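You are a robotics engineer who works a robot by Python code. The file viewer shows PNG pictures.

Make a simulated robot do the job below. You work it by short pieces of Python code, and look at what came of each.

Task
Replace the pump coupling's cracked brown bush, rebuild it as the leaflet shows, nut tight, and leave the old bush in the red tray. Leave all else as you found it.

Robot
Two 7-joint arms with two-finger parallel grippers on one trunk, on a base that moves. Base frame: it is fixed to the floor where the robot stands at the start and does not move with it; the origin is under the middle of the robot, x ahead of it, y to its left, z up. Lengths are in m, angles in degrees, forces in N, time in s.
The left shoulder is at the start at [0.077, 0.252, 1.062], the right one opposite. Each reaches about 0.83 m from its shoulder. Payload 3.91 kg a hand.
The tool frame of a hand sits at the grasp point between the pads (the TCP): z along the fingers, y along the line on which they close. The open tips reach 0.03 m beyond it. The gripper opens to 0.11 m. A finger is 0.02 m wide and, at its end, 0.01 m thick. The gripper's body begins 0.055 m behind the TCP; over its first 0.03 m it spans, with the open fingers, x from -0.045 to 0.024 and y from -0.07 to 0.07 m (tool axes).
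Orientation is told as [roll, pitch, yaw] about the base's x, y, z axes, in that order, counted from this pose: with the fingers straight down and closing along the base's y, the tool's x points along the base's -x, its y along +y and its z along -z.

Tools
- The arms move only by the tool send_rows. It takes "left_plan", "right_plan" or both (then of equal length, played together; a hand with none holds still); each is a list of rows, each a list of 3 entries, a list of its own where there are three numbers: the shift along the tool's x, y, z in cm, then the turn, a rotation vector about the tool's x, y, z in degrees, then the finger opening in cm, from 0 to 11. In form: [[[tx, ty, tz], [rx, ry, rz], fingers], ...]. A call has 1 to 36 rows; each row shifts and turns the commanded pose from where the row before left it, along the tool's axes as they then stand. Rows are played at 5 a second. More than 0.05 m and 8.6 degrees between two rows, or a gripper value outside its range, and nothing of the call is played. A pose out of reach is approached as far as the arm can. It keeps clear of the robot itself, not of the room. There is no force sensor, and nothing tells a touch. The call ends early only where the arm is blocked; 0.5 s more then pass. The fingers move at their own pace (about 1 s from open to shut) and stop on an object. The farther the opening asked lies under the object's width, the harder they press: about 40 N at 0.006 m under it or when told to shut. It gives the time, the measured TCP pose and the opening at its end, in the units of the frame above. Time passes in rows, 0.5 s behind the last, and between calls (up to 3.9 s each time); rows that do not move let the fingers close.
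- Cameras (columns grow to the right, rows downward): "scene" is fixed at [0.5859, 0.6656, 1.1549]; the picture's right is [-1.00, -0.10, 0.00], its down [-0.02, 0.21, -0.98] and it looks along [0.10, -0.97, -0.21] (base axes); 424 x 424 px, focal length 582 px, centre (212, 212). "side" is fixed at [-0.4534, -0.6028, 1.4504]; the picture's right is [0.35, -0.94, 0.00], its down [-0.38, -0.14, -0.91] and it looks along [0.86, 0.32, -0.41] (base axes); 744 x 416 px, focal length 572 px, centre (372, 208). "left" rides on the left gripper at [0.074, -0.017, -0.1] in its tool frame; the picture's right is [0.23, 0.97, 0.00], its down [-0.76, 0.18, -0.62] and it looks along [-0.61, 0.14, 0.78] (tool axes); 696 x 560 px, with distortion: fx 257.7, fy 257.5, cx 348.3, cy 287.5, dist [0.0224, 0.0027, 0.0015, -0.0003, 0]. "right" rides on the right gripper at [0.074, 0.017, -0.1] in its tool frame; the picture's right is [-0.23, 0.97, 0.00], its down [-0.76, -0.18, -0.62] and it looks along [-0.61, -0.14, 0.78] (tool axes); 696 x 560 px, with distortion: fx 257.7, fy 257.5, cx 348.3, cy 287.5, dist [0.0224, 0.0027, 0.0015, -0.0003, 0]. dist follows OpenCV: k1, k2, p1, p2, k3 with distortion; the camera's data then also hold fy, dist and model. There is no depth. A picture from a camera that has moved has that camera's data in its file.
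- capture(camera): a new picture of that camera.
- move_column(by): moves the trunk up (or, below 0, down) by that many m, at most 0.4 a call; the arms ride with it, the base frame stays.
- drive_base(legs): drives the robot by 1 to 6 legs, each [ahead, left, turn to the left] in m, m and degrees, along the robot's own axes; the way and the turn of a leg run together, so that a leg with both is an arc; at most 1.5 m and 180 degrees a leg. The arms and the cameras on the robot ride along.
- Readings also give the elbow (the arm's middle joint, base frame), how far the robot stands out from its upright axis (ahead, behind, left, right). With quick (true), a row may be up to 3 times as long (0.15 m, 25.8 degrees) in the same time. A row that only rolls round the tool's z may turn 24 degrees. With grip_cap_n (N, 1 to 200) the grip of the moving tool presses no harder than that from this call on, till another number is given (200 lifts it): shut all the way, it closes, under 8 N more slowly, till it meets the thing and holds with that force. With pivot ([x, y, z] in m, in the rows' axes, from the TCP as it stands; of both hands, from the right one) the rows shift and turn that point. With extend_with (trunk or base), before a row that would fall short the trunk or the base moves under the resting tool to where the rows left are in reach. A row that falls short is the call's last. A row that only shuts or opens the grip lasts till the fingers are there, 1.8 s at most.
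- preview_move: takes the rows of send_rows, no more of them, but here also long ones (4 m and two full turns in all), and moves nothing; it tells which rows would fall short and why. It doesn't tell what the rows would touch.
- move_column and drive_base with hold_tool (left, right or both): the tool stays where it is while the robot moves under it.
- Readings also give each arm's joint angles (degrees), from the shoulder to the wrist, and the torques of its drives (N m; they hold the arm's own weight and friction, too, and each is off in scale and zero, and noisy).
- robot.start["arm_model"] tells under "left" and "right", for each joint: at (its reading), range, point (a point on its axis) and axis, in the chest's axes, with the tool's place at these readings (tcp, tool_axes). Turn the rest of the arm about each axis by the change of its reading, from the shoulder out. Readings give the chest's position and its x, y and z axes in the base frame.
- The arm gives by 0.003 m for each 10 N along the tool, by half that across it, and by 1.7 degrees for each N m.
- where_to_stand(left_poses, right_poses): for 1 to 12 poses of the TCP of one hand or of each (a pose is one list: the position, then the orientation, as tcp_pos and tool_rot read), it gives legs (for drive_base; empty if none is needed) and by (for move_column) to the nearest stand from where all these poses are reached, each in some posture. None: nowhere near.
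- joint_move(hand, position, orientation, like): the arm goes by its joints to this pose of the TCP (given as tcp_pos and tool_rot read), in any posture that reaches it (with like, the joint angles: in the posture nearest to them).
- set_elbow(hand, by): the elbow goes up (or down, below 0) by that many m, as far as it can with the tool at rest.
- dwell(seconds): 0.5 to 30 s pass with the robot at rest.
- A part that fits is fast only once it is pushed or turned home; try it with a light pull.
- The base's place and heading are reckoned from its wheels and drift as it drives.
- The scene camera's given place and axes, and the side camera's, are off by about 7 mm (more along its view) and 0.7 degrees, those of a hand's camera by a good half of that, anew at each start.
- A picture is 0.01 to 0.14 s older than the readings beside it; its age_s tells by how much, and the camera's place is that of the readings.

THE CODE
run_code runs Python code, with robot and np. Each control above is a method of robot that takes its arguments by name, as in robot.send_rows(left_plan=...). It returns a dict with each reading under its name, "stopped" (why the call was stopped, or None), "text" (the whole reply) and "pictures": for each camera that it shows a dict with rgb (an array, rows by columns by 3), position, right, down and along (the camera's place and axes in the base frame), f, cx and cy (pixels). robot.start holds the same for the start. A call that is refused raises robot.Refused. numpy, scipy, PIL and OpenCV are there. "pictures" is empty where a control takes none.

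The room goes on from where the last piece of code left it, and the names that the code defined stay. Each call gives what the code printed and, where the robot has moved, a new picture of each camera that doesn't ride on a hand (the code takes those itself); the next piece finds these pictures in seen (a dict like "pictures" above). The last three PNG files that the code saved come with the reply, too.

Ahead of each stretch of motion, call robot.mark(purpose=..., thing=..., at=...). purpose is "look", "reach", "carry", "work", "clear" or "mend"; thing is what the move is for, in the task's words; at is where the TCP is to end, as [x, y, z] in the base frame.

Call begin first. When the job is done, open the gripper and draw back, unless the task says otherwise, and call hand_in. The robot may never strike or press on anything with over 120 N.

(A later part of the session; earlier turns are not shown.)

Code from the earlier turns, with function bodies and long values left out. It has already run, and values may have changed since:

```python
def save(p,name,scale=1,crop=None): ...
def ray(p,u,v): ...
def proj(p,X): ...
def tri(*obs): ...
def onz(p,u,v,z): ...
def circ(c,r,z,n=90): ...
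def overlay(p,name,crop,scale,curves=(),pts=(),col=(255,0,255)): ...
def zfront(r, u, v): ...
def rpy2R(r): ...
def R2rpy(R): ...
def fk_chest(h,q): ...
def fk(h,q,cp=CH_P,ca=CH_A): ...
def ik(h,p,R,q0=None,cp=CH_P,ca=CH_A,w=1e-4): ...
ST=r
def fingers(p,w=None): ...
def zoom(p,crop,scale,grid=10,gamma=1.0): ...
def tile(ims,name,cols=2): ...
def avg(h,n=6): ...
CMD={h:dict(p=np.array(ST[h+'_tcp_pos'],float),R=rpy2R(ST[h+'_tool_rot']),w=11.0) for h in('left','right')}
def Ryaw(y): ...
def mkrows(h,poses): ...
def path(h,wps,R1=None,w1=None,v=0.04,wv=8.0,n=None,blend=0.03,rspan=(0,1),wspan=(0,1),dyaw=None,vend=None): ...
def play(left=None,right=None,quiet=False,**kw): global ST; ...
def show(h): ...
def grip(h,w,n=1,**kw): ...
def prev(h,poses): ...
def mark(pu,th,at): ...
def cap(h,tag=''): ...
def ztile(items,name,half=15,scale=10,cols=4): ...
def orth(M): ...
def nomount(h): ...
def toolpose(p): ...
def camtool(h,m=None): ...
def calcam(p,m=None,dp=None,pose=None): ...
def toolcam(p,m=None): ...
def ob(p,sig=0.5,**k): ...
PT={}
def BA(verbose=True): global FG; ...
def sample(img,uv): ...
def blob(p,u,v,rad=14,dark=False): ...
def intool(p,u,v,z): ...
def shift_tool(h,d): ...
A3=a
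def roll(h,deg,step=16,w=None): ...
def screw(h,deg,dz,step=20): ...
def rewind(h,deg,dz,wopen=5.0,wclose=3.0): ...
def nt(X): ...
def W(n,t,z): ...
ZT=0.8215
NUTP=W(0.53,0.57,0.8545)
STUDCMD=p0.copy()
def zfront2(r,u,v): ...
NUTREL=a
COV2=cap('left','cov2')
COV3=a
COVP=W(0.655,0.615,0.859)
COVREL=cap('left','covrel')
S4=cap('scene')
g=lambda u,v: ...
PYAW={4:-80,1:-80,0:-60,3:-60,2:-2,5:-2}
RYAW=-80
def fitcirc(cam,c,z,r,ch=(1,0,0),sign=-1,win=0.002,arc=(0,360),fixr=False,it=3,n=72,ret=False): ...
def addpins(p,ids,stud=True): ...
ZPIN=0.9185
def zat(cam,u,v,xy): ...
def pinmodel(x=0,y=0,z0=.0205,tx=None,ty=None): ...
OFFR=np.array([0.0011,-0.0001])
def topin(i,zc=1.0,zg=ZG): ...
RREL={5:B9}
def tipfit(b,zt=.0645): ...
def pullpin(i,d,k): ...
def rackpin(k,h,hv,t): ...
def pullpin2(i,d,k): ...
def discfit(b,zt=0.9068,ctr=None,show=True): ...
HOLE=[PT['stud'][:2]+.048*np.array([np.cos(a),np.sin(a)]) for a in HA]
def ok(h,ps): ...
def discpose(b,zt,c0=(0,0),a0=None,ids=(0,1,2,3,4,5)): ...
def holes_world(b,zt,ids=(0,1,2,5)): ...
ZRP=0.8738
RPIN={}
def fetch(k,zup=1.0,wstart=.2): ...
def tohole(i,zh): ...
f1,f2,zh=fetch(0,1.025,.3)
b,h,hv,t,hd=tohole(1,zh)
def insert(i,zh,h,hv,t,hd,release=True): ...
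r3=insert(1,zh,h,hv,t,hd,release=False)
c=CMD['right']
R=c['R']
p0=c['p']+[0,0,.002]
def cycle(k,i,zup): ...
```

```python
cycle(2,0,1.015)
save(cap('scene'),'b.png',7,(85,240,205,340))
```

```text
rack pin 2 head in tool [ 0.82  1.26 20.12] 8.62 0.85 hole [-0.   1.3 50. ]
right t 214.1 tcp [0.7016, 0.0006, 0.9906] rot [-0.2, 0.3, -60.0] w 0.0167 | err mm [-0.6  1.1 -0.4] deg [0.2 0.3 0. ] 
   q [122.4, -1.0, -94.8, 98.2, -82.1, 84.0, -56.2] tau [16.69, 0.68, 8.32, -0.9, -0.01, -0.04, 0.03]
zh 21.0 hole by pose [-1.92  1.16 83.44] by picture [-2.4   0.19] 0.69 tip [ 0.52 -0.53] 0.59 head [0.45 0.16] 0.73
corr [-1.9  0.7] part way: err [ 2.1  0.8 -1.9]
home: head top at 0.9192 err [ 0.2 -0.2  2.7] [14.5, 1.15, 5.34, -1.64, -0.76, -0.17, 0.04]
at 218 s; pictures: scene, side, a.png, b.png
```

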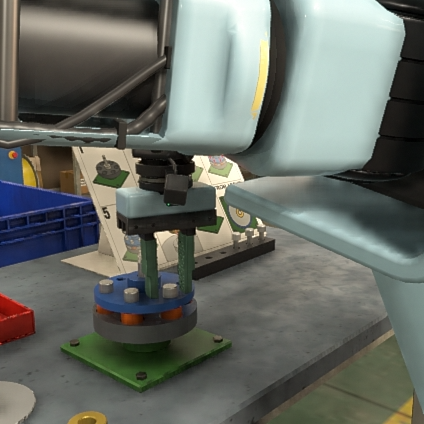

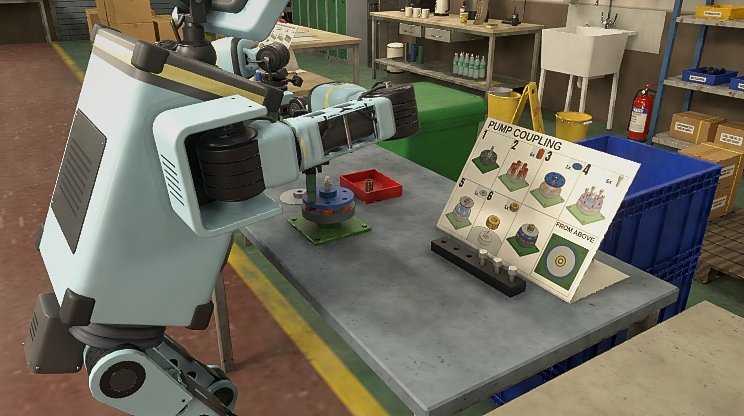

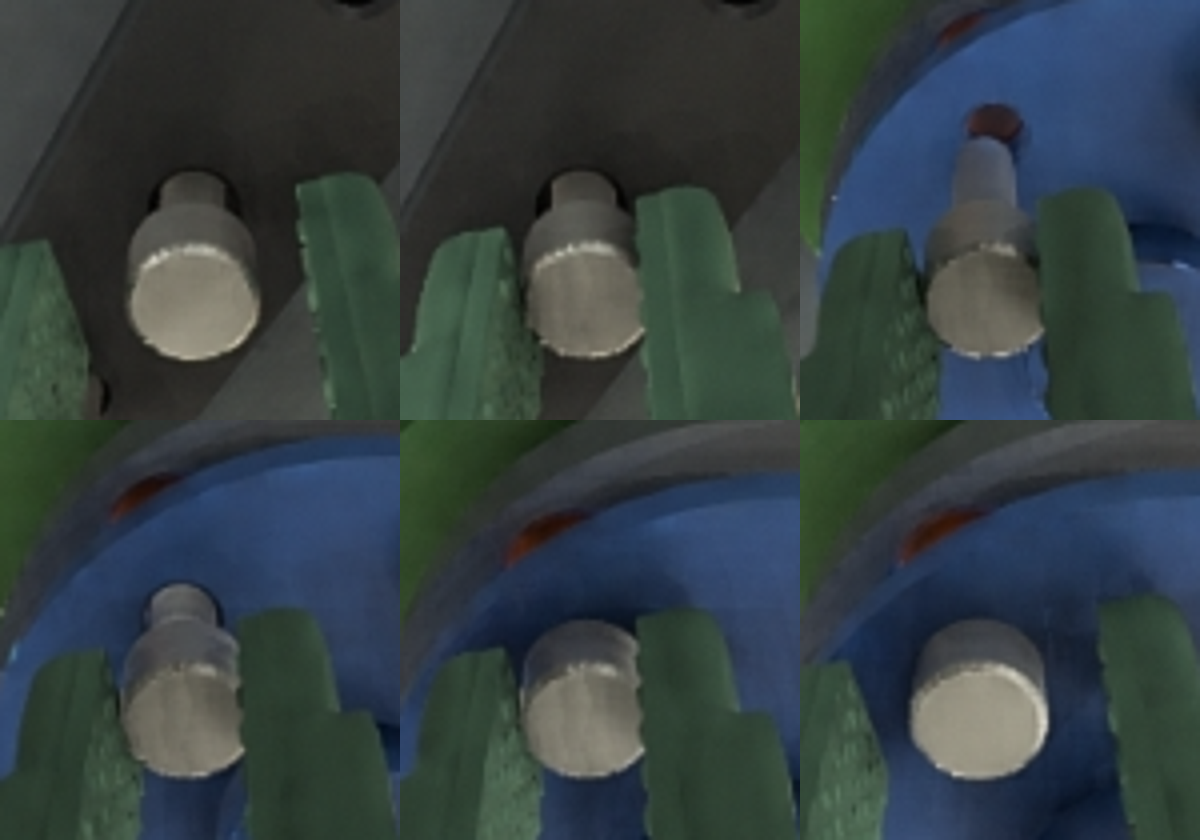

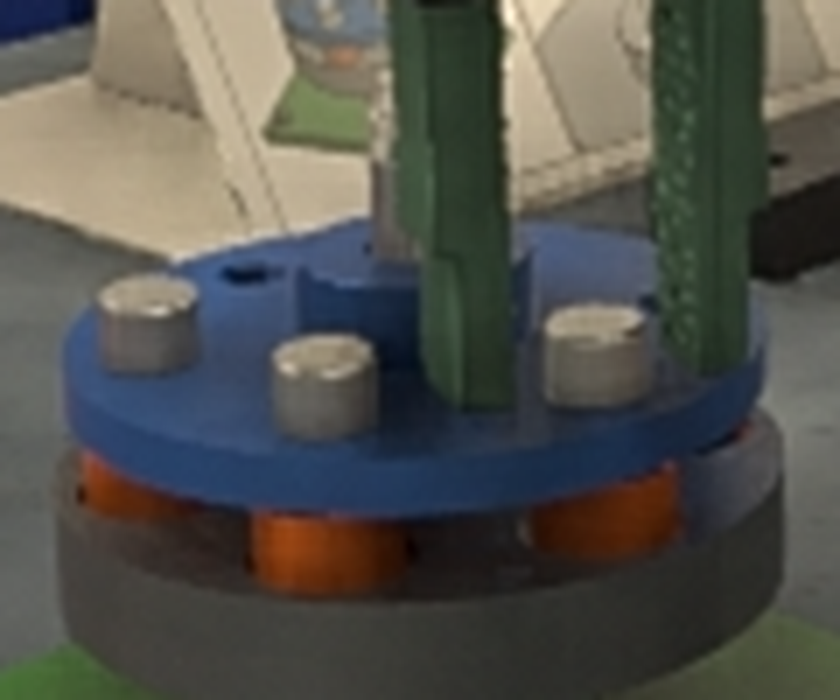

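```python
cycle(3,3,1.012)
save(cap('scene'),'b.png',7,(85,240,205,340))
```

```text
rack pin 3 head in tool [ 1.7   1.03 21.15] 8.87 0.81 hole [ 1.7  0.2 50.6]
right t 225.8 tcp [0.7778, -0.0593, 0.9936] rot [0.1, 0.0, -60.4] w 0.0163 | err mm [-0.3 -0.1  2.6] deg [ 0.  -0.1 -0.4] 
   q [121.2, -1.5, -95.7, 79.9, -81.9, 85.4, -73.6] tau [17.8, 0.86, 7.59, -1.06, 0.07, -0.1, 0.01]
zh 21.0 hole by pose [-0.85  0.8  85.77] by picture [-2.1   1.51] 0.64 tip [1.51 0.96] 0.81 head [ 1.19 -0.17] 0.63
corr [-2.   0.5] part way: err [ 0.  -1.2 -0. ]
home: head top at 0.9195 err [ 0.6 -1.5  3. ] [14.75, 1.54, 4.5, -1.31, -0.37, 0.11, -0.05]
at 229 s; pictures: scene, side, a.png, b.png
```

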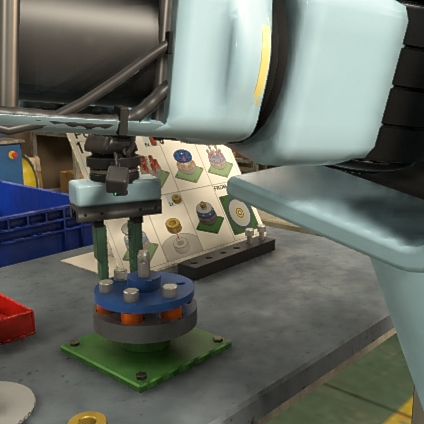

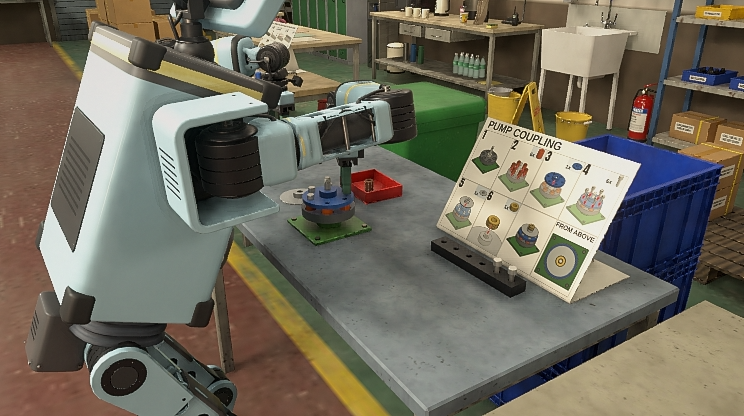

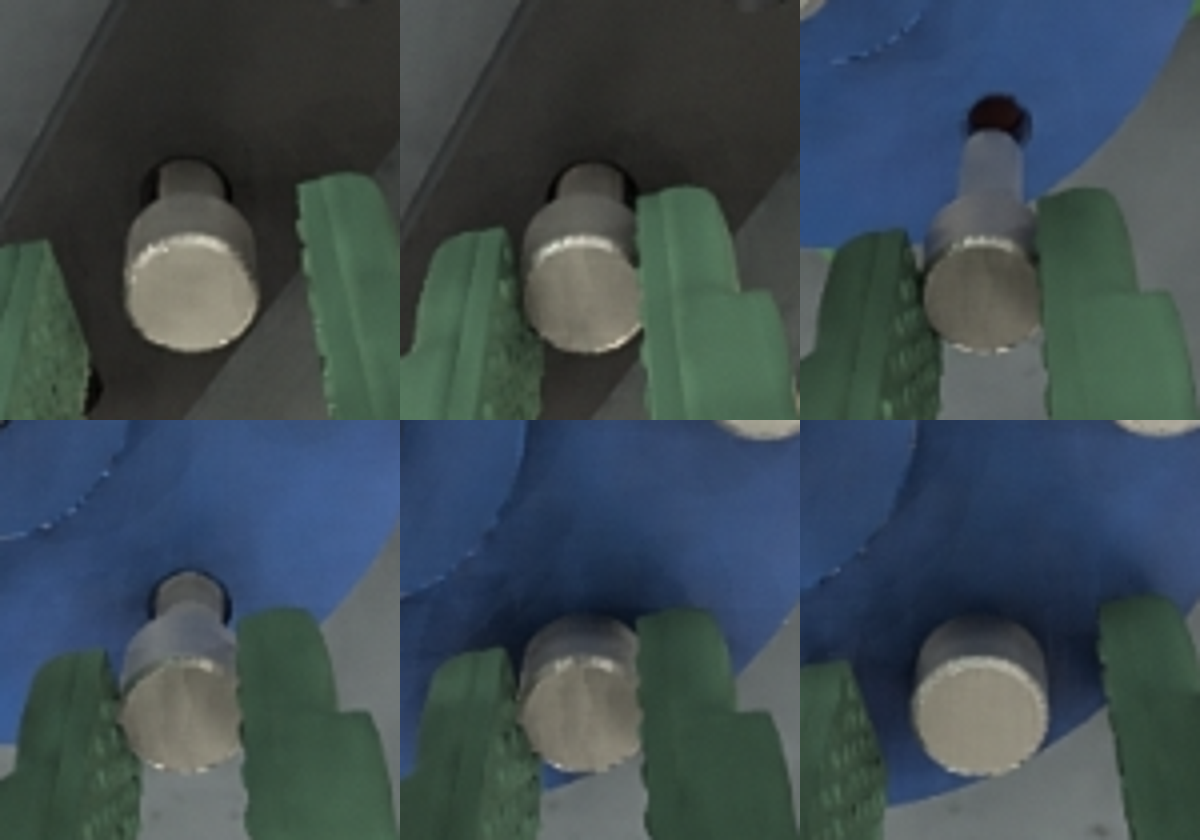

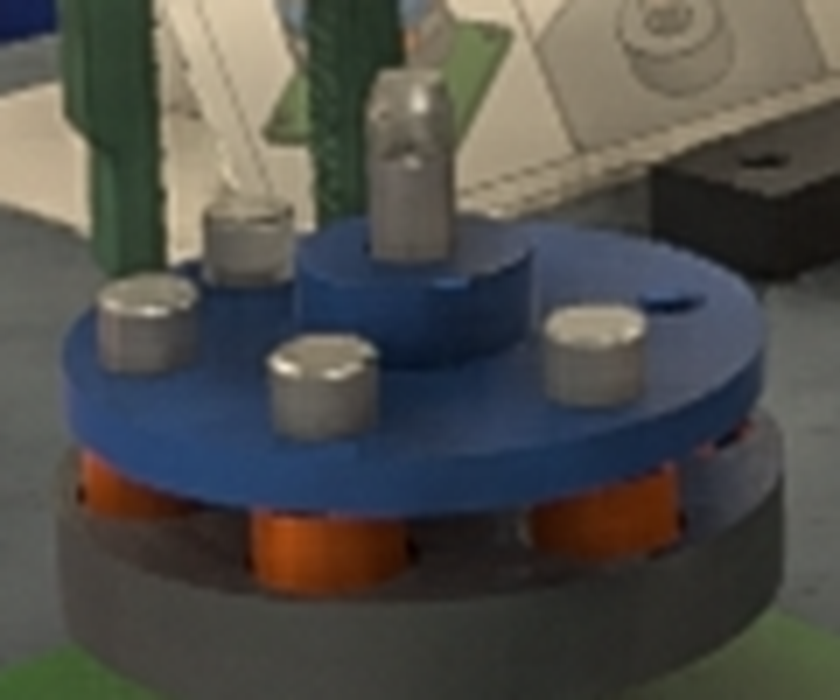

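```python
cycle(4,5,1.0)
save(cap('scene'),'b.png',7,(85,240,205,340))
```

```text
rack pin 4 head in tool [ 0.7   0.16 21.04] 8.76 0.75 hole [ 0.3  1.5 50.8]
right t 237.8 tcp [0.6987, -0.0496, 0.9923] rot [0.0, 0.1, -2.1] w 0.0162 | err mm [ 3.  -1.6  1.3] deg [ 0.   0.1 -0.1] 
   q [123.4, 6.6, -95.4, 101.5, -81.9, 84.1, -118.4] tau [16.47, -0.27, 8.13, -1.43, -0.06, -0.1, 0.05]
zh 21.0 hole by pose [ 1.6   1.57 85.32] by picture [1.43 0.88] 0.65 tip [0.62 0.05] 0.78 head [0.67 0.43] 0.9
corr [0.6 0.7] part way: err [ 1.5 -0.2 -1.2]
home: head top at 0.9197 err [1.9 0.8 3.2] [13.61, -0.71, 5.22, -0.07, 0.0, -0.34, 0.02]
at 241 s; pictures: scene, side, a.png, b.png
```

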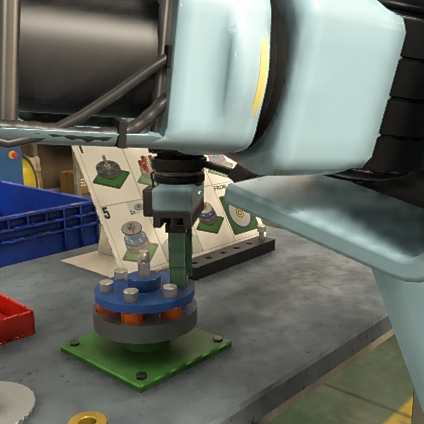

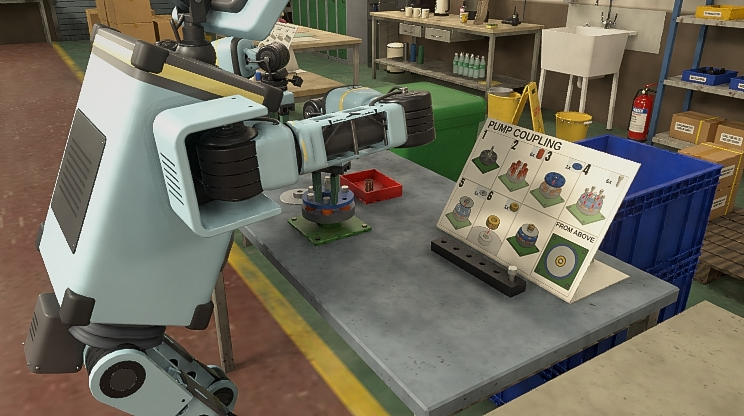

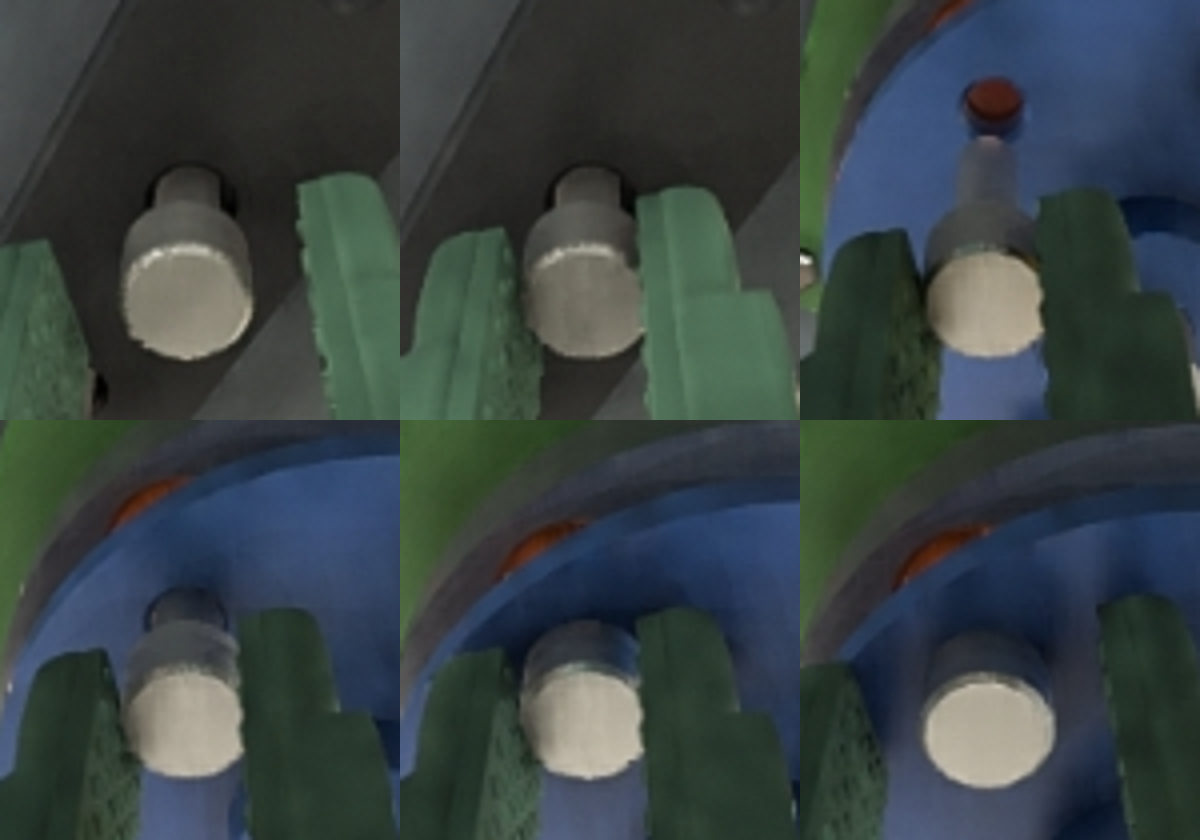

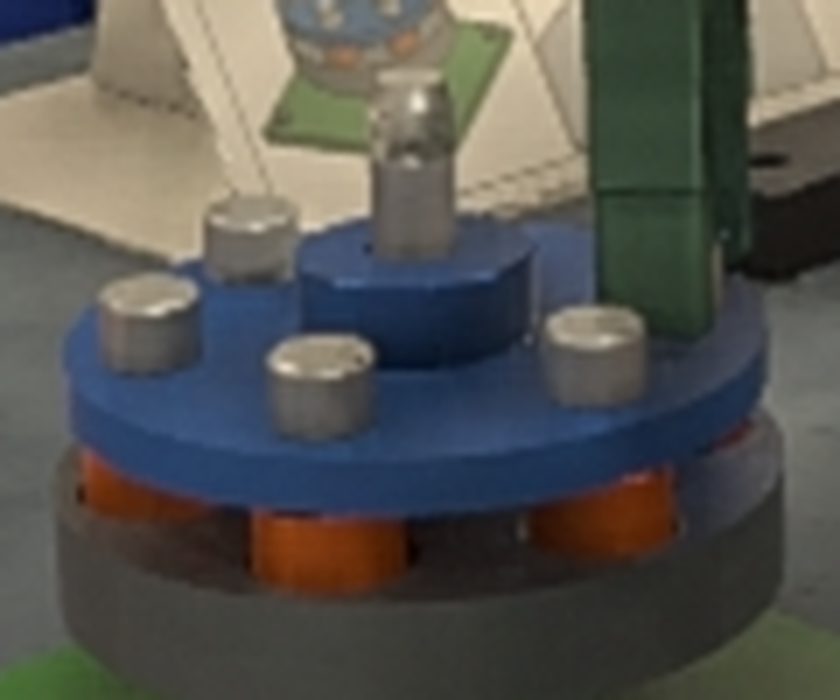

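```python
cycle(5,4,1.0)
c=CMD['right']; p0=c['p'].copy(); RPARK=W(0.55,0.14,1.08)
ps=path('right',[np.r_[p0[:2],1.0],RPARK],Ryaw(-40),8.0,v=0.042,blend=0.035,rspan=(.2,1),wspan=(.3,1))
ok('right',ps); mark('clear','pin',RPARK); play(right=ps)
S10=cap('scene')
tile([zoom(S4,(85,245,205,335),7),zoom(S10,(85,245,205,335),7)],'b.png',2)
b=cap('right','allpins'); a=cap('left','allpins')
tile([zoom(b,(470,80,696,330),3),zoom(a,(470,130,696,380),3)],'c.png')
```

```text
rack pin 5 head in tool [ 0.58  1.78 19.75] 8.68 0.79 hole [-0.6  1.7 49.6]
right t 250.5 tcp [0.7348, -0.0758, 0.9873] rot [-0.2, 0.2, -80.0] w 0.0164 | err mm [ 1.1  1.6 -3.7] deg [0.2 0.2 0. ] 
   q [123.9, 5.8, -98.4, 92.6, -80.4, 82.2, -49.2] tau [17.49, 0.81, 7.83, -1.1, -0.01, -0.16, 0.02]
zh 19.8 hole by pose [-1.65  0.29 79.67] by picture [-1.68 -0.06] 0.58 tip [0.24 0.03] 0.81 head [0.04 0.24] 0.53
corr [-1.3  0. ] part way: err [ 1.6  0.5 -0.7]
home: head top at 0.9191 err [ 1.5 -0.3  2.6] [13.6, 0.24, 4.33, -0.3, -0.01, 0.11, 0.03]
right t 257.1 tcp [0.5316, -0.2007, 1.0767] rot [0.2, 0.1, -40.2] w 0.0801 | err mm [ 0.8  0.1 -3.3] deg [ 0.2 -0.1 -0.2] 
   q [132.3, 47.1, -88.6, 132.1, -70.6, 92.4, -89.0] tau [13.35, -2.06, 6.52, -2.3, 0.1, -0.03, -0.04]
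at 257 s; pictures: scene, side, a.png, b.png, c.png
```

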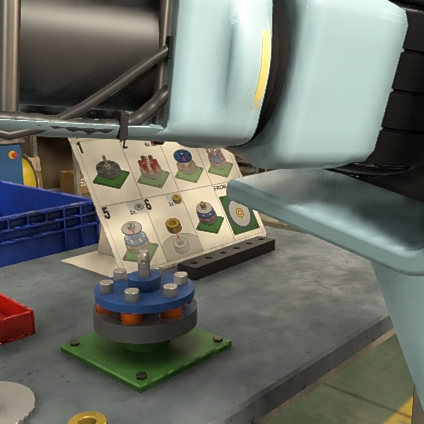

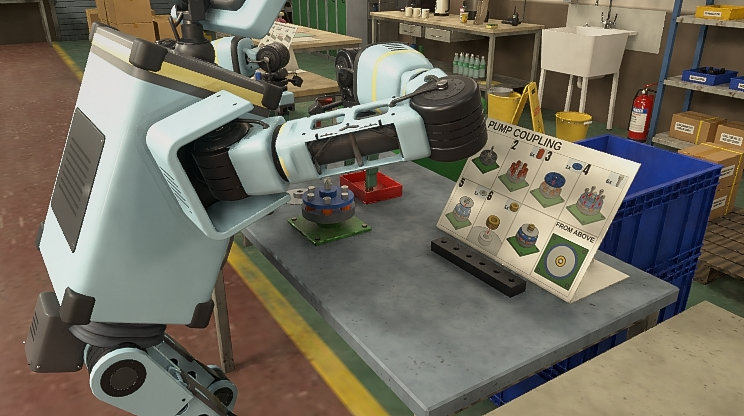

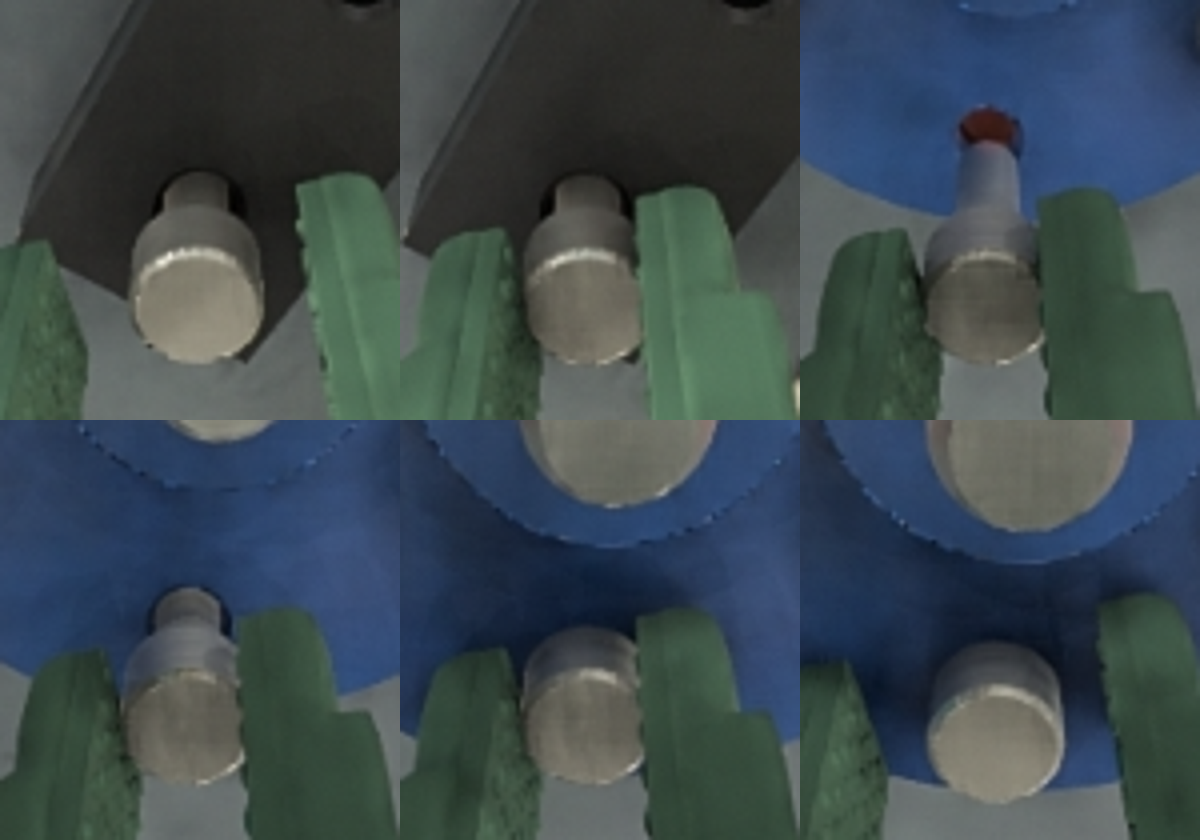

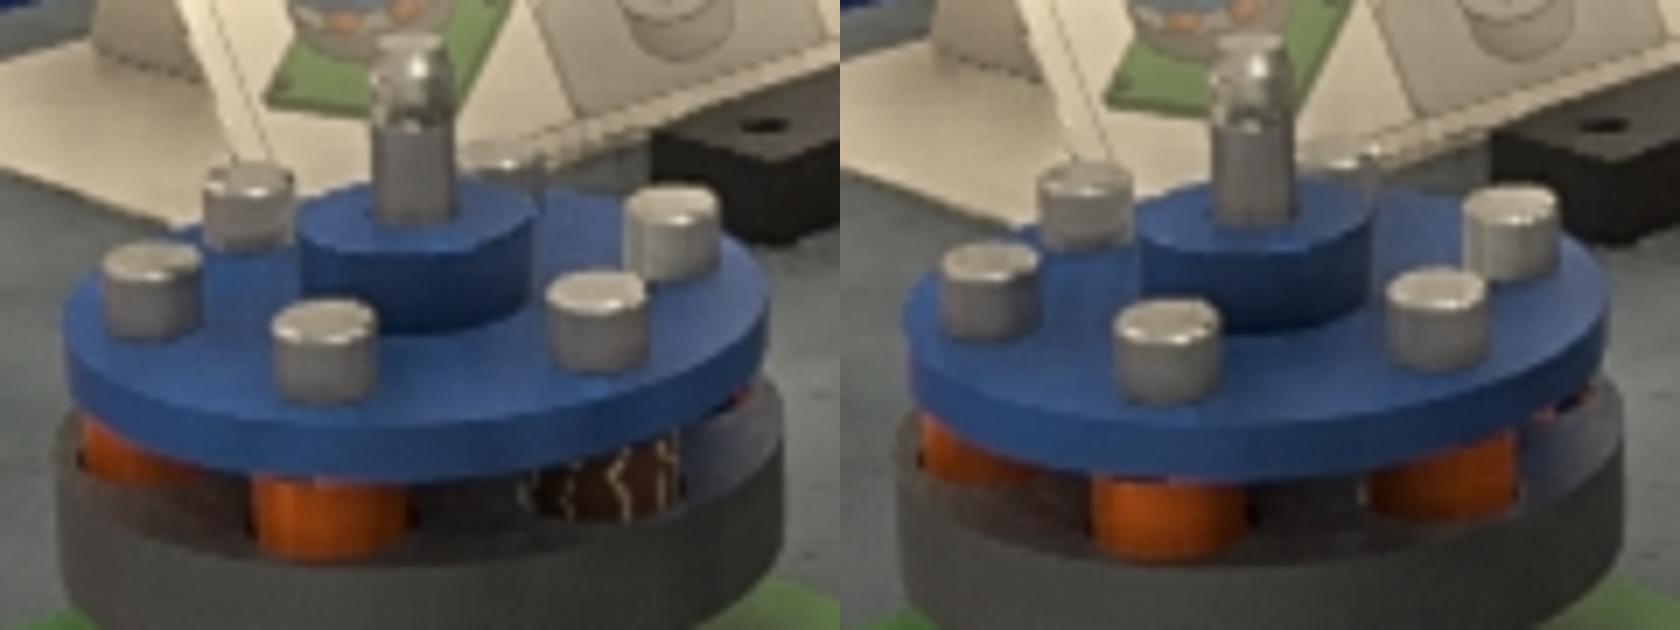

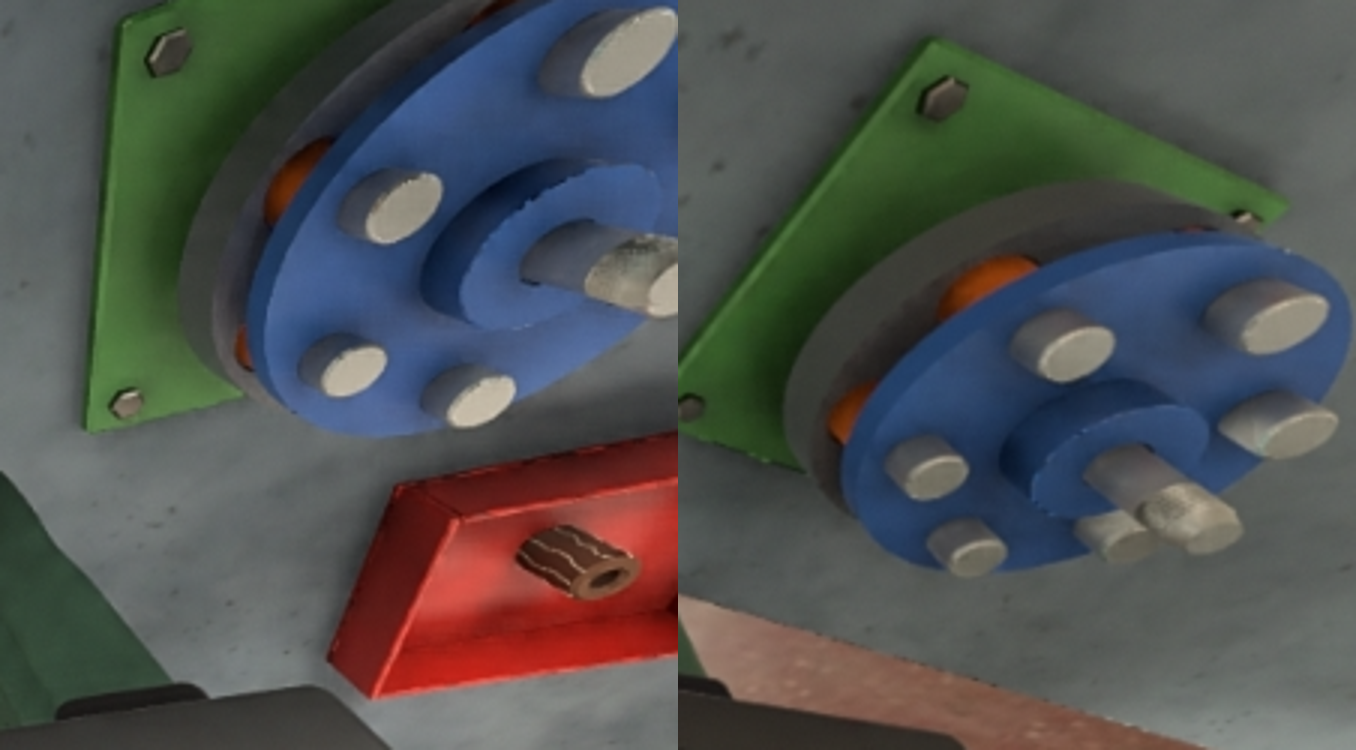

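```python
c=CMD['left']; R=Ryaw(-150)
ps=path('left',[np.r_[COVP[:2],0.93],COVP+[0,0,.003]],R,5.8,v=0.035,blend=0.05,rspan=(0,.8))+[(COVP,R,5.8)]
ok('left',ps); mark('reach','cover',COVP); play(left=ps)
a=cap('left','cov4'); ca=calcam(a)
def covfit(a,zt):
    X,r_,q_=fitcirc(toolcam(a),[0,0],zt,.059,ch=(1,0,0),sign=-1,win=.006,arc=(-110,110),n=90); return (X[:2]*1e3).round(2),round(r_*1e3,2),round(q_,2)
print('ref',covfit(COV2,.0355),covfit(COV3,.0355),covfit(COVREL,.0355))
zt=ca['P'][2]-(ZT+.003); e=covfit(a,zt); print(ca['P'],zt,e)
tile([zoom(x,(220,90,480,340),2.5) for x in (COVREL,a)],'a.png')
```

```text
left t 260.0 tcp [0.8919, 0.1272, 0.859] rot [-0.2, 0.3, -150.5] w 0.0577 | err mm [ 2.6 -0.9  0. ] deg [ 0.3 -0.2 -0.5] 
   q [110.9, 58.1, -106.3, 110.2, -98.6, 73.2, 117.8] tau [13.42, 0.76, 7.64, -0.54, 0.02, 0.03, -0.19]
ref (array([ 0.4, -0.1]), np.float64(57.45), np.float64(0.86)) (array([ 0.41, -0.1 ]), np.float64(57.42), np.float64(0.72)) (array([ 0.02, -0.17]), np.float64(57.62), np.float64(0.94))
[0.89114822 0.12738305 0.8597048 ] 0.03520479963157497 (array([ 0.5 , -0.28]), np.float64(57.29), np.float64(0.89))
at 260 s; pictures: scene, side, a.png
```

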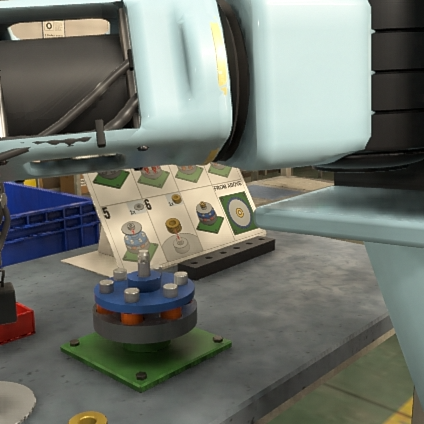

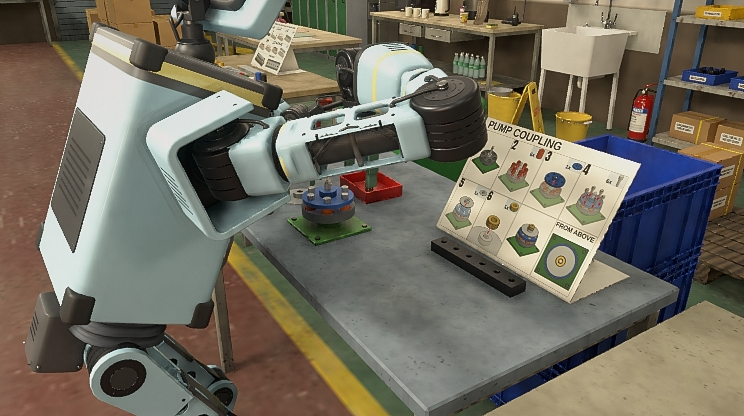

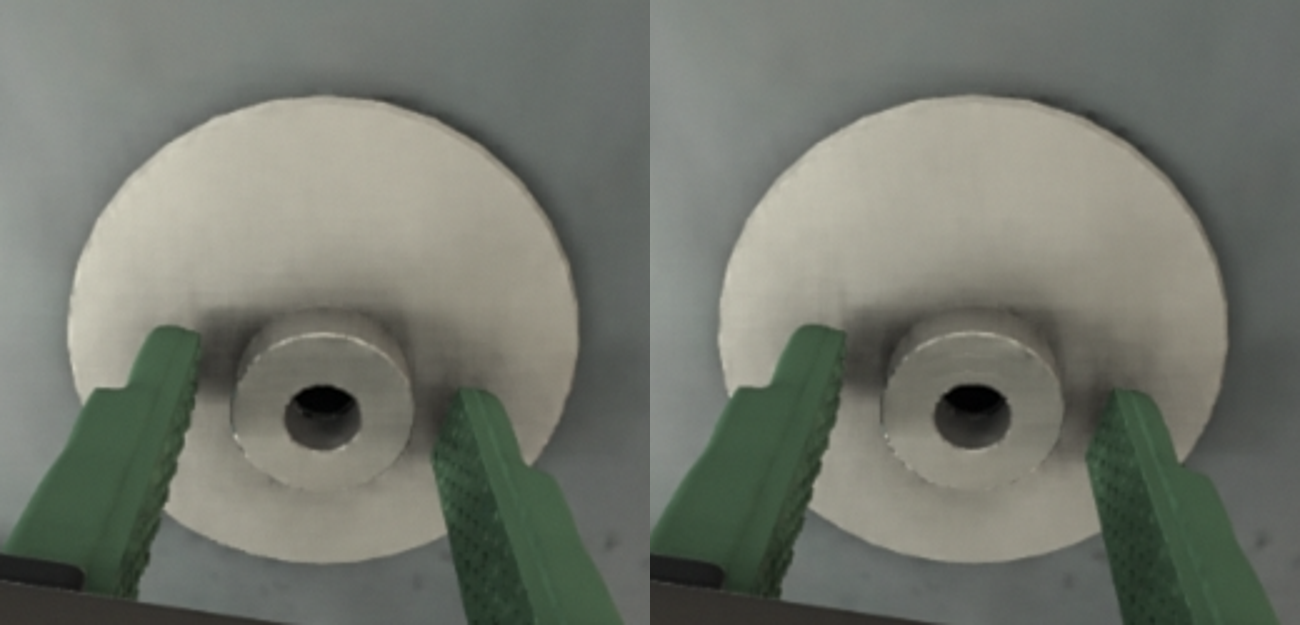

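```python
c=CMD['left']; p0=c['p'].copy()
hov=np.r_[STUDCMD[:2],1.004]
mark('carry','cover',np.r_[hov[:2],0.961])
play(left=[(p0,c['R'],3.0)],quiet=True); print(ST['left_gripper_width'])
ps=path('left',[np.r_[p0[:2],1.022],np.r_[hov[:2],1.022],hov],v=0.036,blend=[0.075,0.015])
ok('left',ps); play(left=ps)
a=cap('left','cov5'); ca=calcam(a); print(covfit(a,.0355),'stud in tool',ca['R'].T@(PT['stud']-ca['P'])*1e3)
# the hub and bolts as a check on the pose
X,r_,q_=fitcirc(ca,PT['stud'],.9068,.064,ch=(-1,0,1),sign=-1,win=.004,arc=(-10,70),fixr=True); print((X-PT['stud'])[:2]*1e3,q_)
overlay(ca,'a.png',(200,30,500,340),3.5,[circ(PT['stud'],.064,.9068)],[PT[k] for k in('ba','bb','bc')])
save(cap('scene'),'b.png',6,(80,190,210,350))
```

```text
0.0365
left t 264.2 tcp [0.7449, -0.0286, 1.0032] rot [-0.2, 0.2, -149.9] w 0.0365 | err mm [ 4.9 -0.4 -0.8] deg [ 0.3 -0.1  0.1] 
   q [124.0, 29.6, -96.0, 114.0, -82.5, 85.9, 148.4] tau [15.83, 0.0, 7.78, -2.17, 0.05, 0.08, -0.15]
(array([ 0.32, -0.09]), np.float64(57.32), np.float64(0.73)) stud in tool [-3.40449182  0.58510139 48.07453353]
[0.50889714 0.49896458] 0.8888888888888888
at 264 s; pictures: scene, side, a.png, b.png
```

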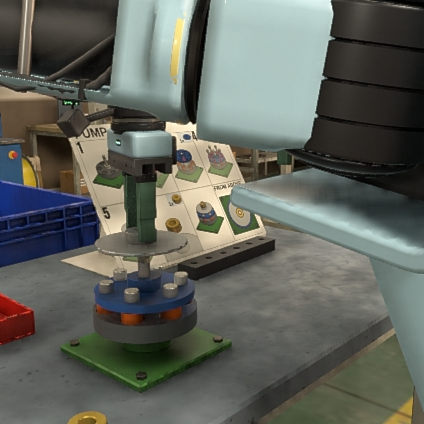

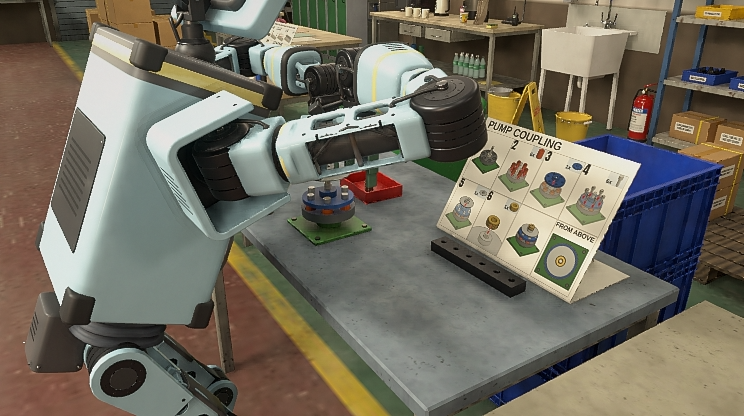

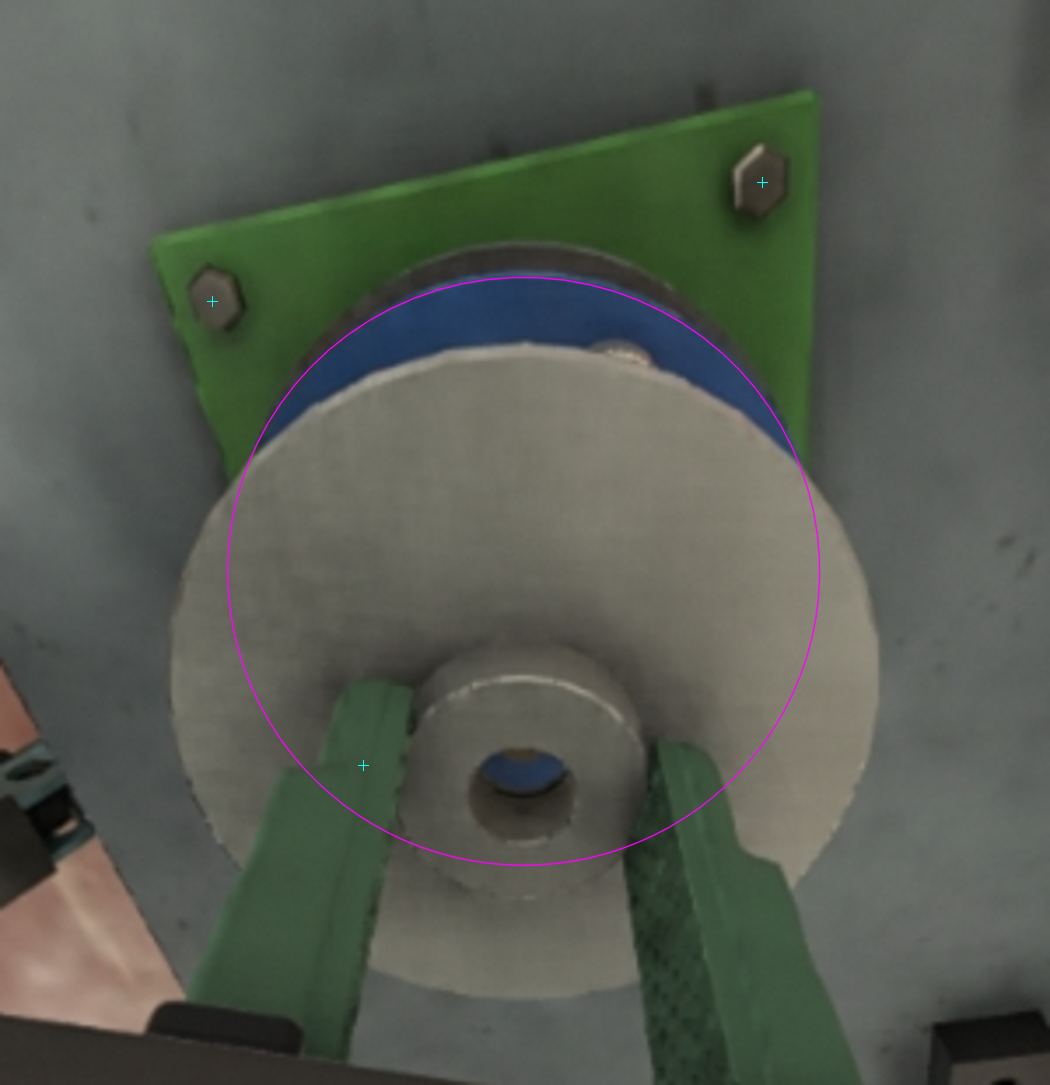

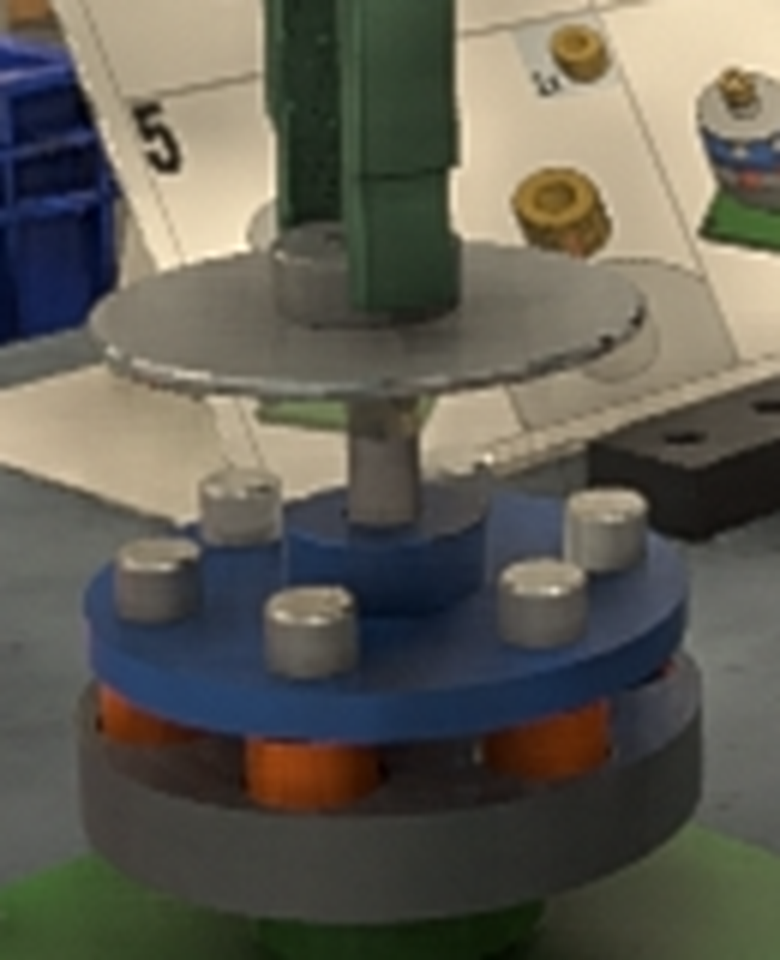

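```python
c=CMD['left']; p=shift_tool('left',[-1.3,0.3,0])
play(left=[(np.r_[p[:2],z],c['R'],3.0) for z in(1.000,.9965)])
a=cap('left','cov6'); ca=calcam(a); s=ca['R'].T@(PT['stud']-ca['P'])*1e3; print('stud in tool',s)
e=np.array([s[0]-.3,s[1]+.1,0])*0.6; assert np.linalg.norm(e)<1.6,e
p=shift_tool('left',e)
play(left=[(np.r_[p[:2],z],c['R'],3.0) for z in(.993,.989,.985,.980)])
a=cap('left','cov7'); P=calcam(a)['P']; print(P); assert P[2]<.9835
play(left=[(np.r_[p[:2],z],c['R'],3.0) for z in(.974,.967,.962,.959)])
a=cap('left','cov8'); print(calcam(a)['P'])
tile([zoom(x,(220,90,480,340),2.5) for x in (COV2,a)],'a.png'); save(cap('scene'),'b.png',6,(80,210,210,350))
```

```text
left t 264.8 tcp [0.7401, -0.0296, 0.9951] rot [-0.2, 0.2, -150.0] w 0.0365 | err mm [ 1.1 -0.5 -1.4] deg [ 0.3 -0.1  0. ] 
   q [123.3, 29.2, -96.5, 114.2, -83.4, 85.4, 148.9] tau [16.23, 0.49, 8.01, -2.25, 0.17, 0.16, -0.19]
stud in tool [-0.20482222  1.46790792 41.03642   ]
left t 265.9 tcp [0.7413, -0.0304, 0.9769] rot [-0.2, 0.2, -150.0] w 0.0365 | err mm [ 2.1 -0.3 -3.1] deg [ 0.3 -0.1  0. ] 
   q [121.6, 29.0, -97.7, 114.1, -85.7, 84.1, 149.1] tau [16.32, 0.21, 8.21, -1.96, 0.09, 0.11, -0.06]
[ 0.74110265 -0.02988692  0.97723173]
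left t 266.9 tcp [0.7415, -0.031, 0.9615] rot [-0.2, 0.4, -149.8] w 0.0365 | err mm [ 2.3 -0.9  2.5] deg [ 0.4 -0.2  0.2] 
   q [120.0, 28.7, -99.4, 113.8, -87.7, 82.4, 149.3] tau [11.79, -1.86, 5.61, -1.39, 0.13, -0.89, -0.14]
[ 0.74096194 -0.03061433  0.96140715]
at 267 s; pictures: scene, side, a.png, b.png
```

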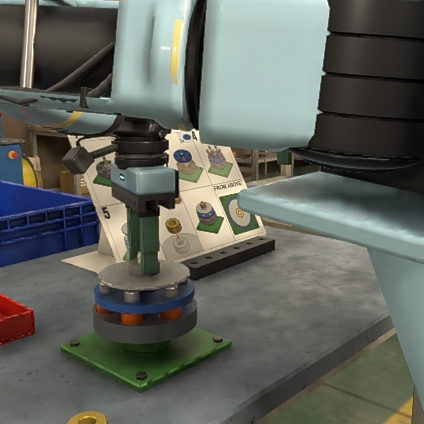

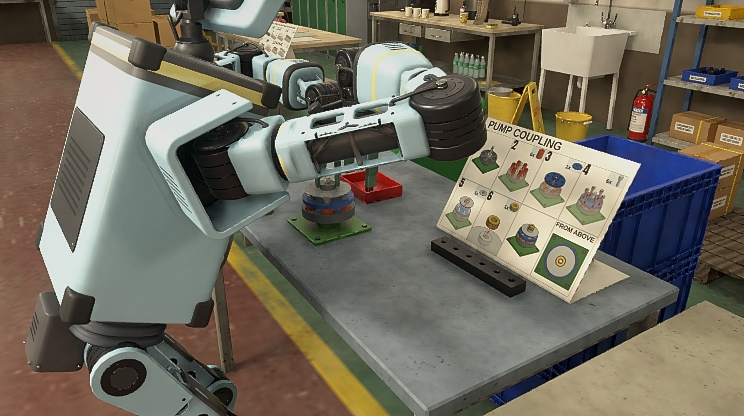

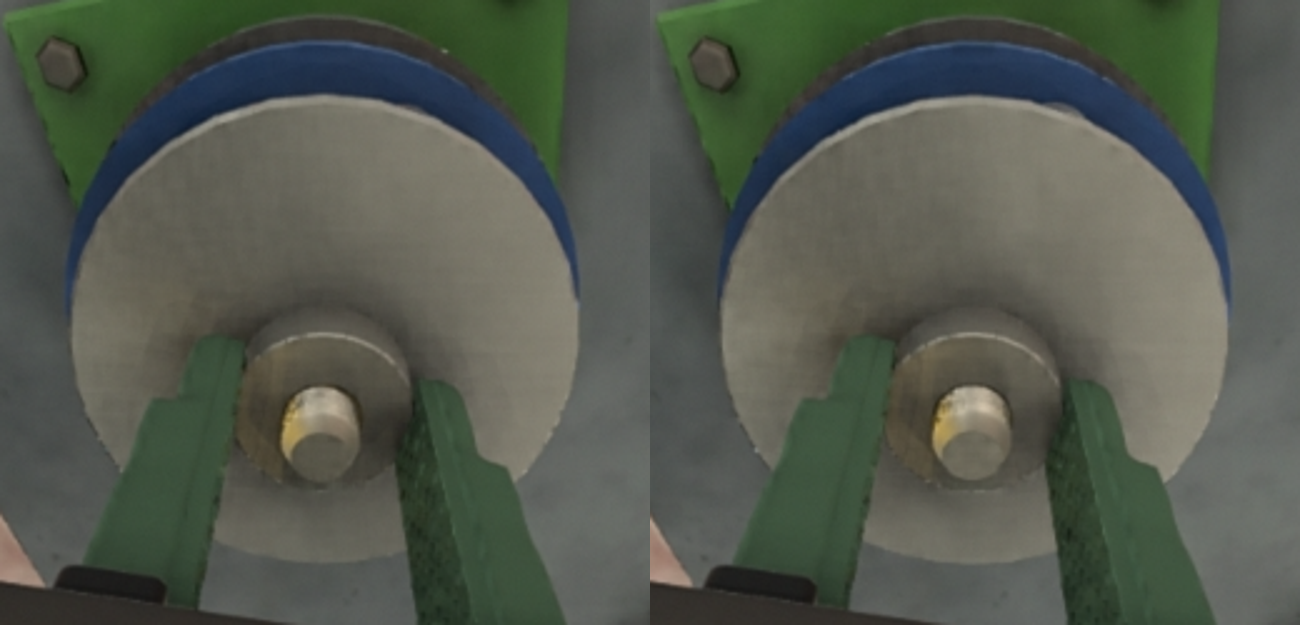

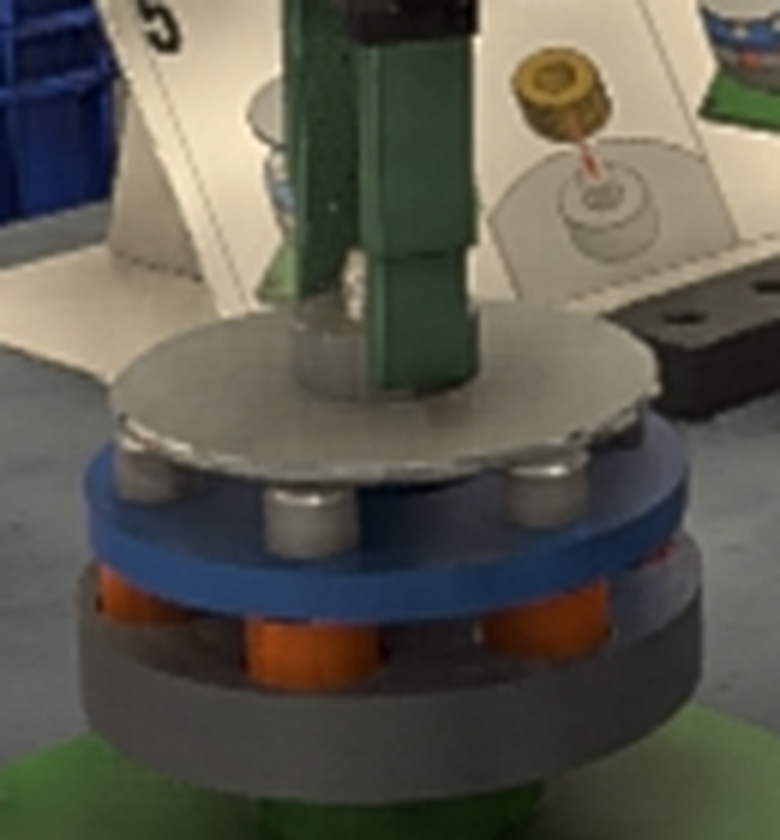

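```python
c=CMD['left']; R=c['R']; p0=c['p']+[0,0,.0025]; AXCMD=c['p'][:2].copy(); print(AXCMD,STUDCMD)
mark('clear','cover',p0+[0,0,.05])
play(left=[(p0,R,3.0),(p0,R,5.6)],quiet=True)
tgt=np.r_[NUTP[:2],0.8555]
ps=path('left',[np.r_[p0[:2],1.012],np.r_[tgt[:2],1.0],tgt+[0,0,.003]],v=0.04,blend=[0.02,0.06])+[(tgt,R,5.6)]
ok('left',ps); mark('reach','nut',tgt); play(left=ps)
a=cap('left','nut10'); ca=calcam(a)
def nutfit(a,zt):
    X,r_,q_=fitcirc(toolcam(a),[0,0],zt,.0187,ch=(1,0,-1),sign=-1,win=.004,arc=(110,250),n=50,fixr=True); return (X[:2]*1e3).round(2),round(q_,2)
print('ref',nutfit(A3,.0215),nutfit(NUTREL,.0195))
zt=ca['P'][2]-(ZT+.0135)+.001; e=nutfit(a,zt); print(ca['P'],zt,e)
tile([zoom(x,(270,180,430,340),4) for x in (NUTREL,a)],'a.png')
```

```text
[ 0.73921421 -0.03005264] [ 0.73998199 -0.02817668  0.98832232]
left t 270.9 tcp [0.7623, 0.1644, 0.8538] rot [-0.2, 0.0, -150.0] w 0.0558 | err mm [ 1.2  1.5 -1.7] deg [ 0.2  0.1 -0. ] 
   q [108.3, 63.3, -110.9, 135.8, -110.7, 74.3, 140.5] tau [11.15, 0.94, 5.7, 1.42, 0.15, 0.23, -0.11]
ref (array([-0.14, -0.09]), np.float64(1.0)) (array([-1.42, -0.82]), np.float64(1.0))
[0.76170084 0.16525963 0.85322109] 0.019221092895142955 (array([-2.32,  0.82]), np.float64(1.0))
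at 271 s; pictures: scene, side, a.png
```

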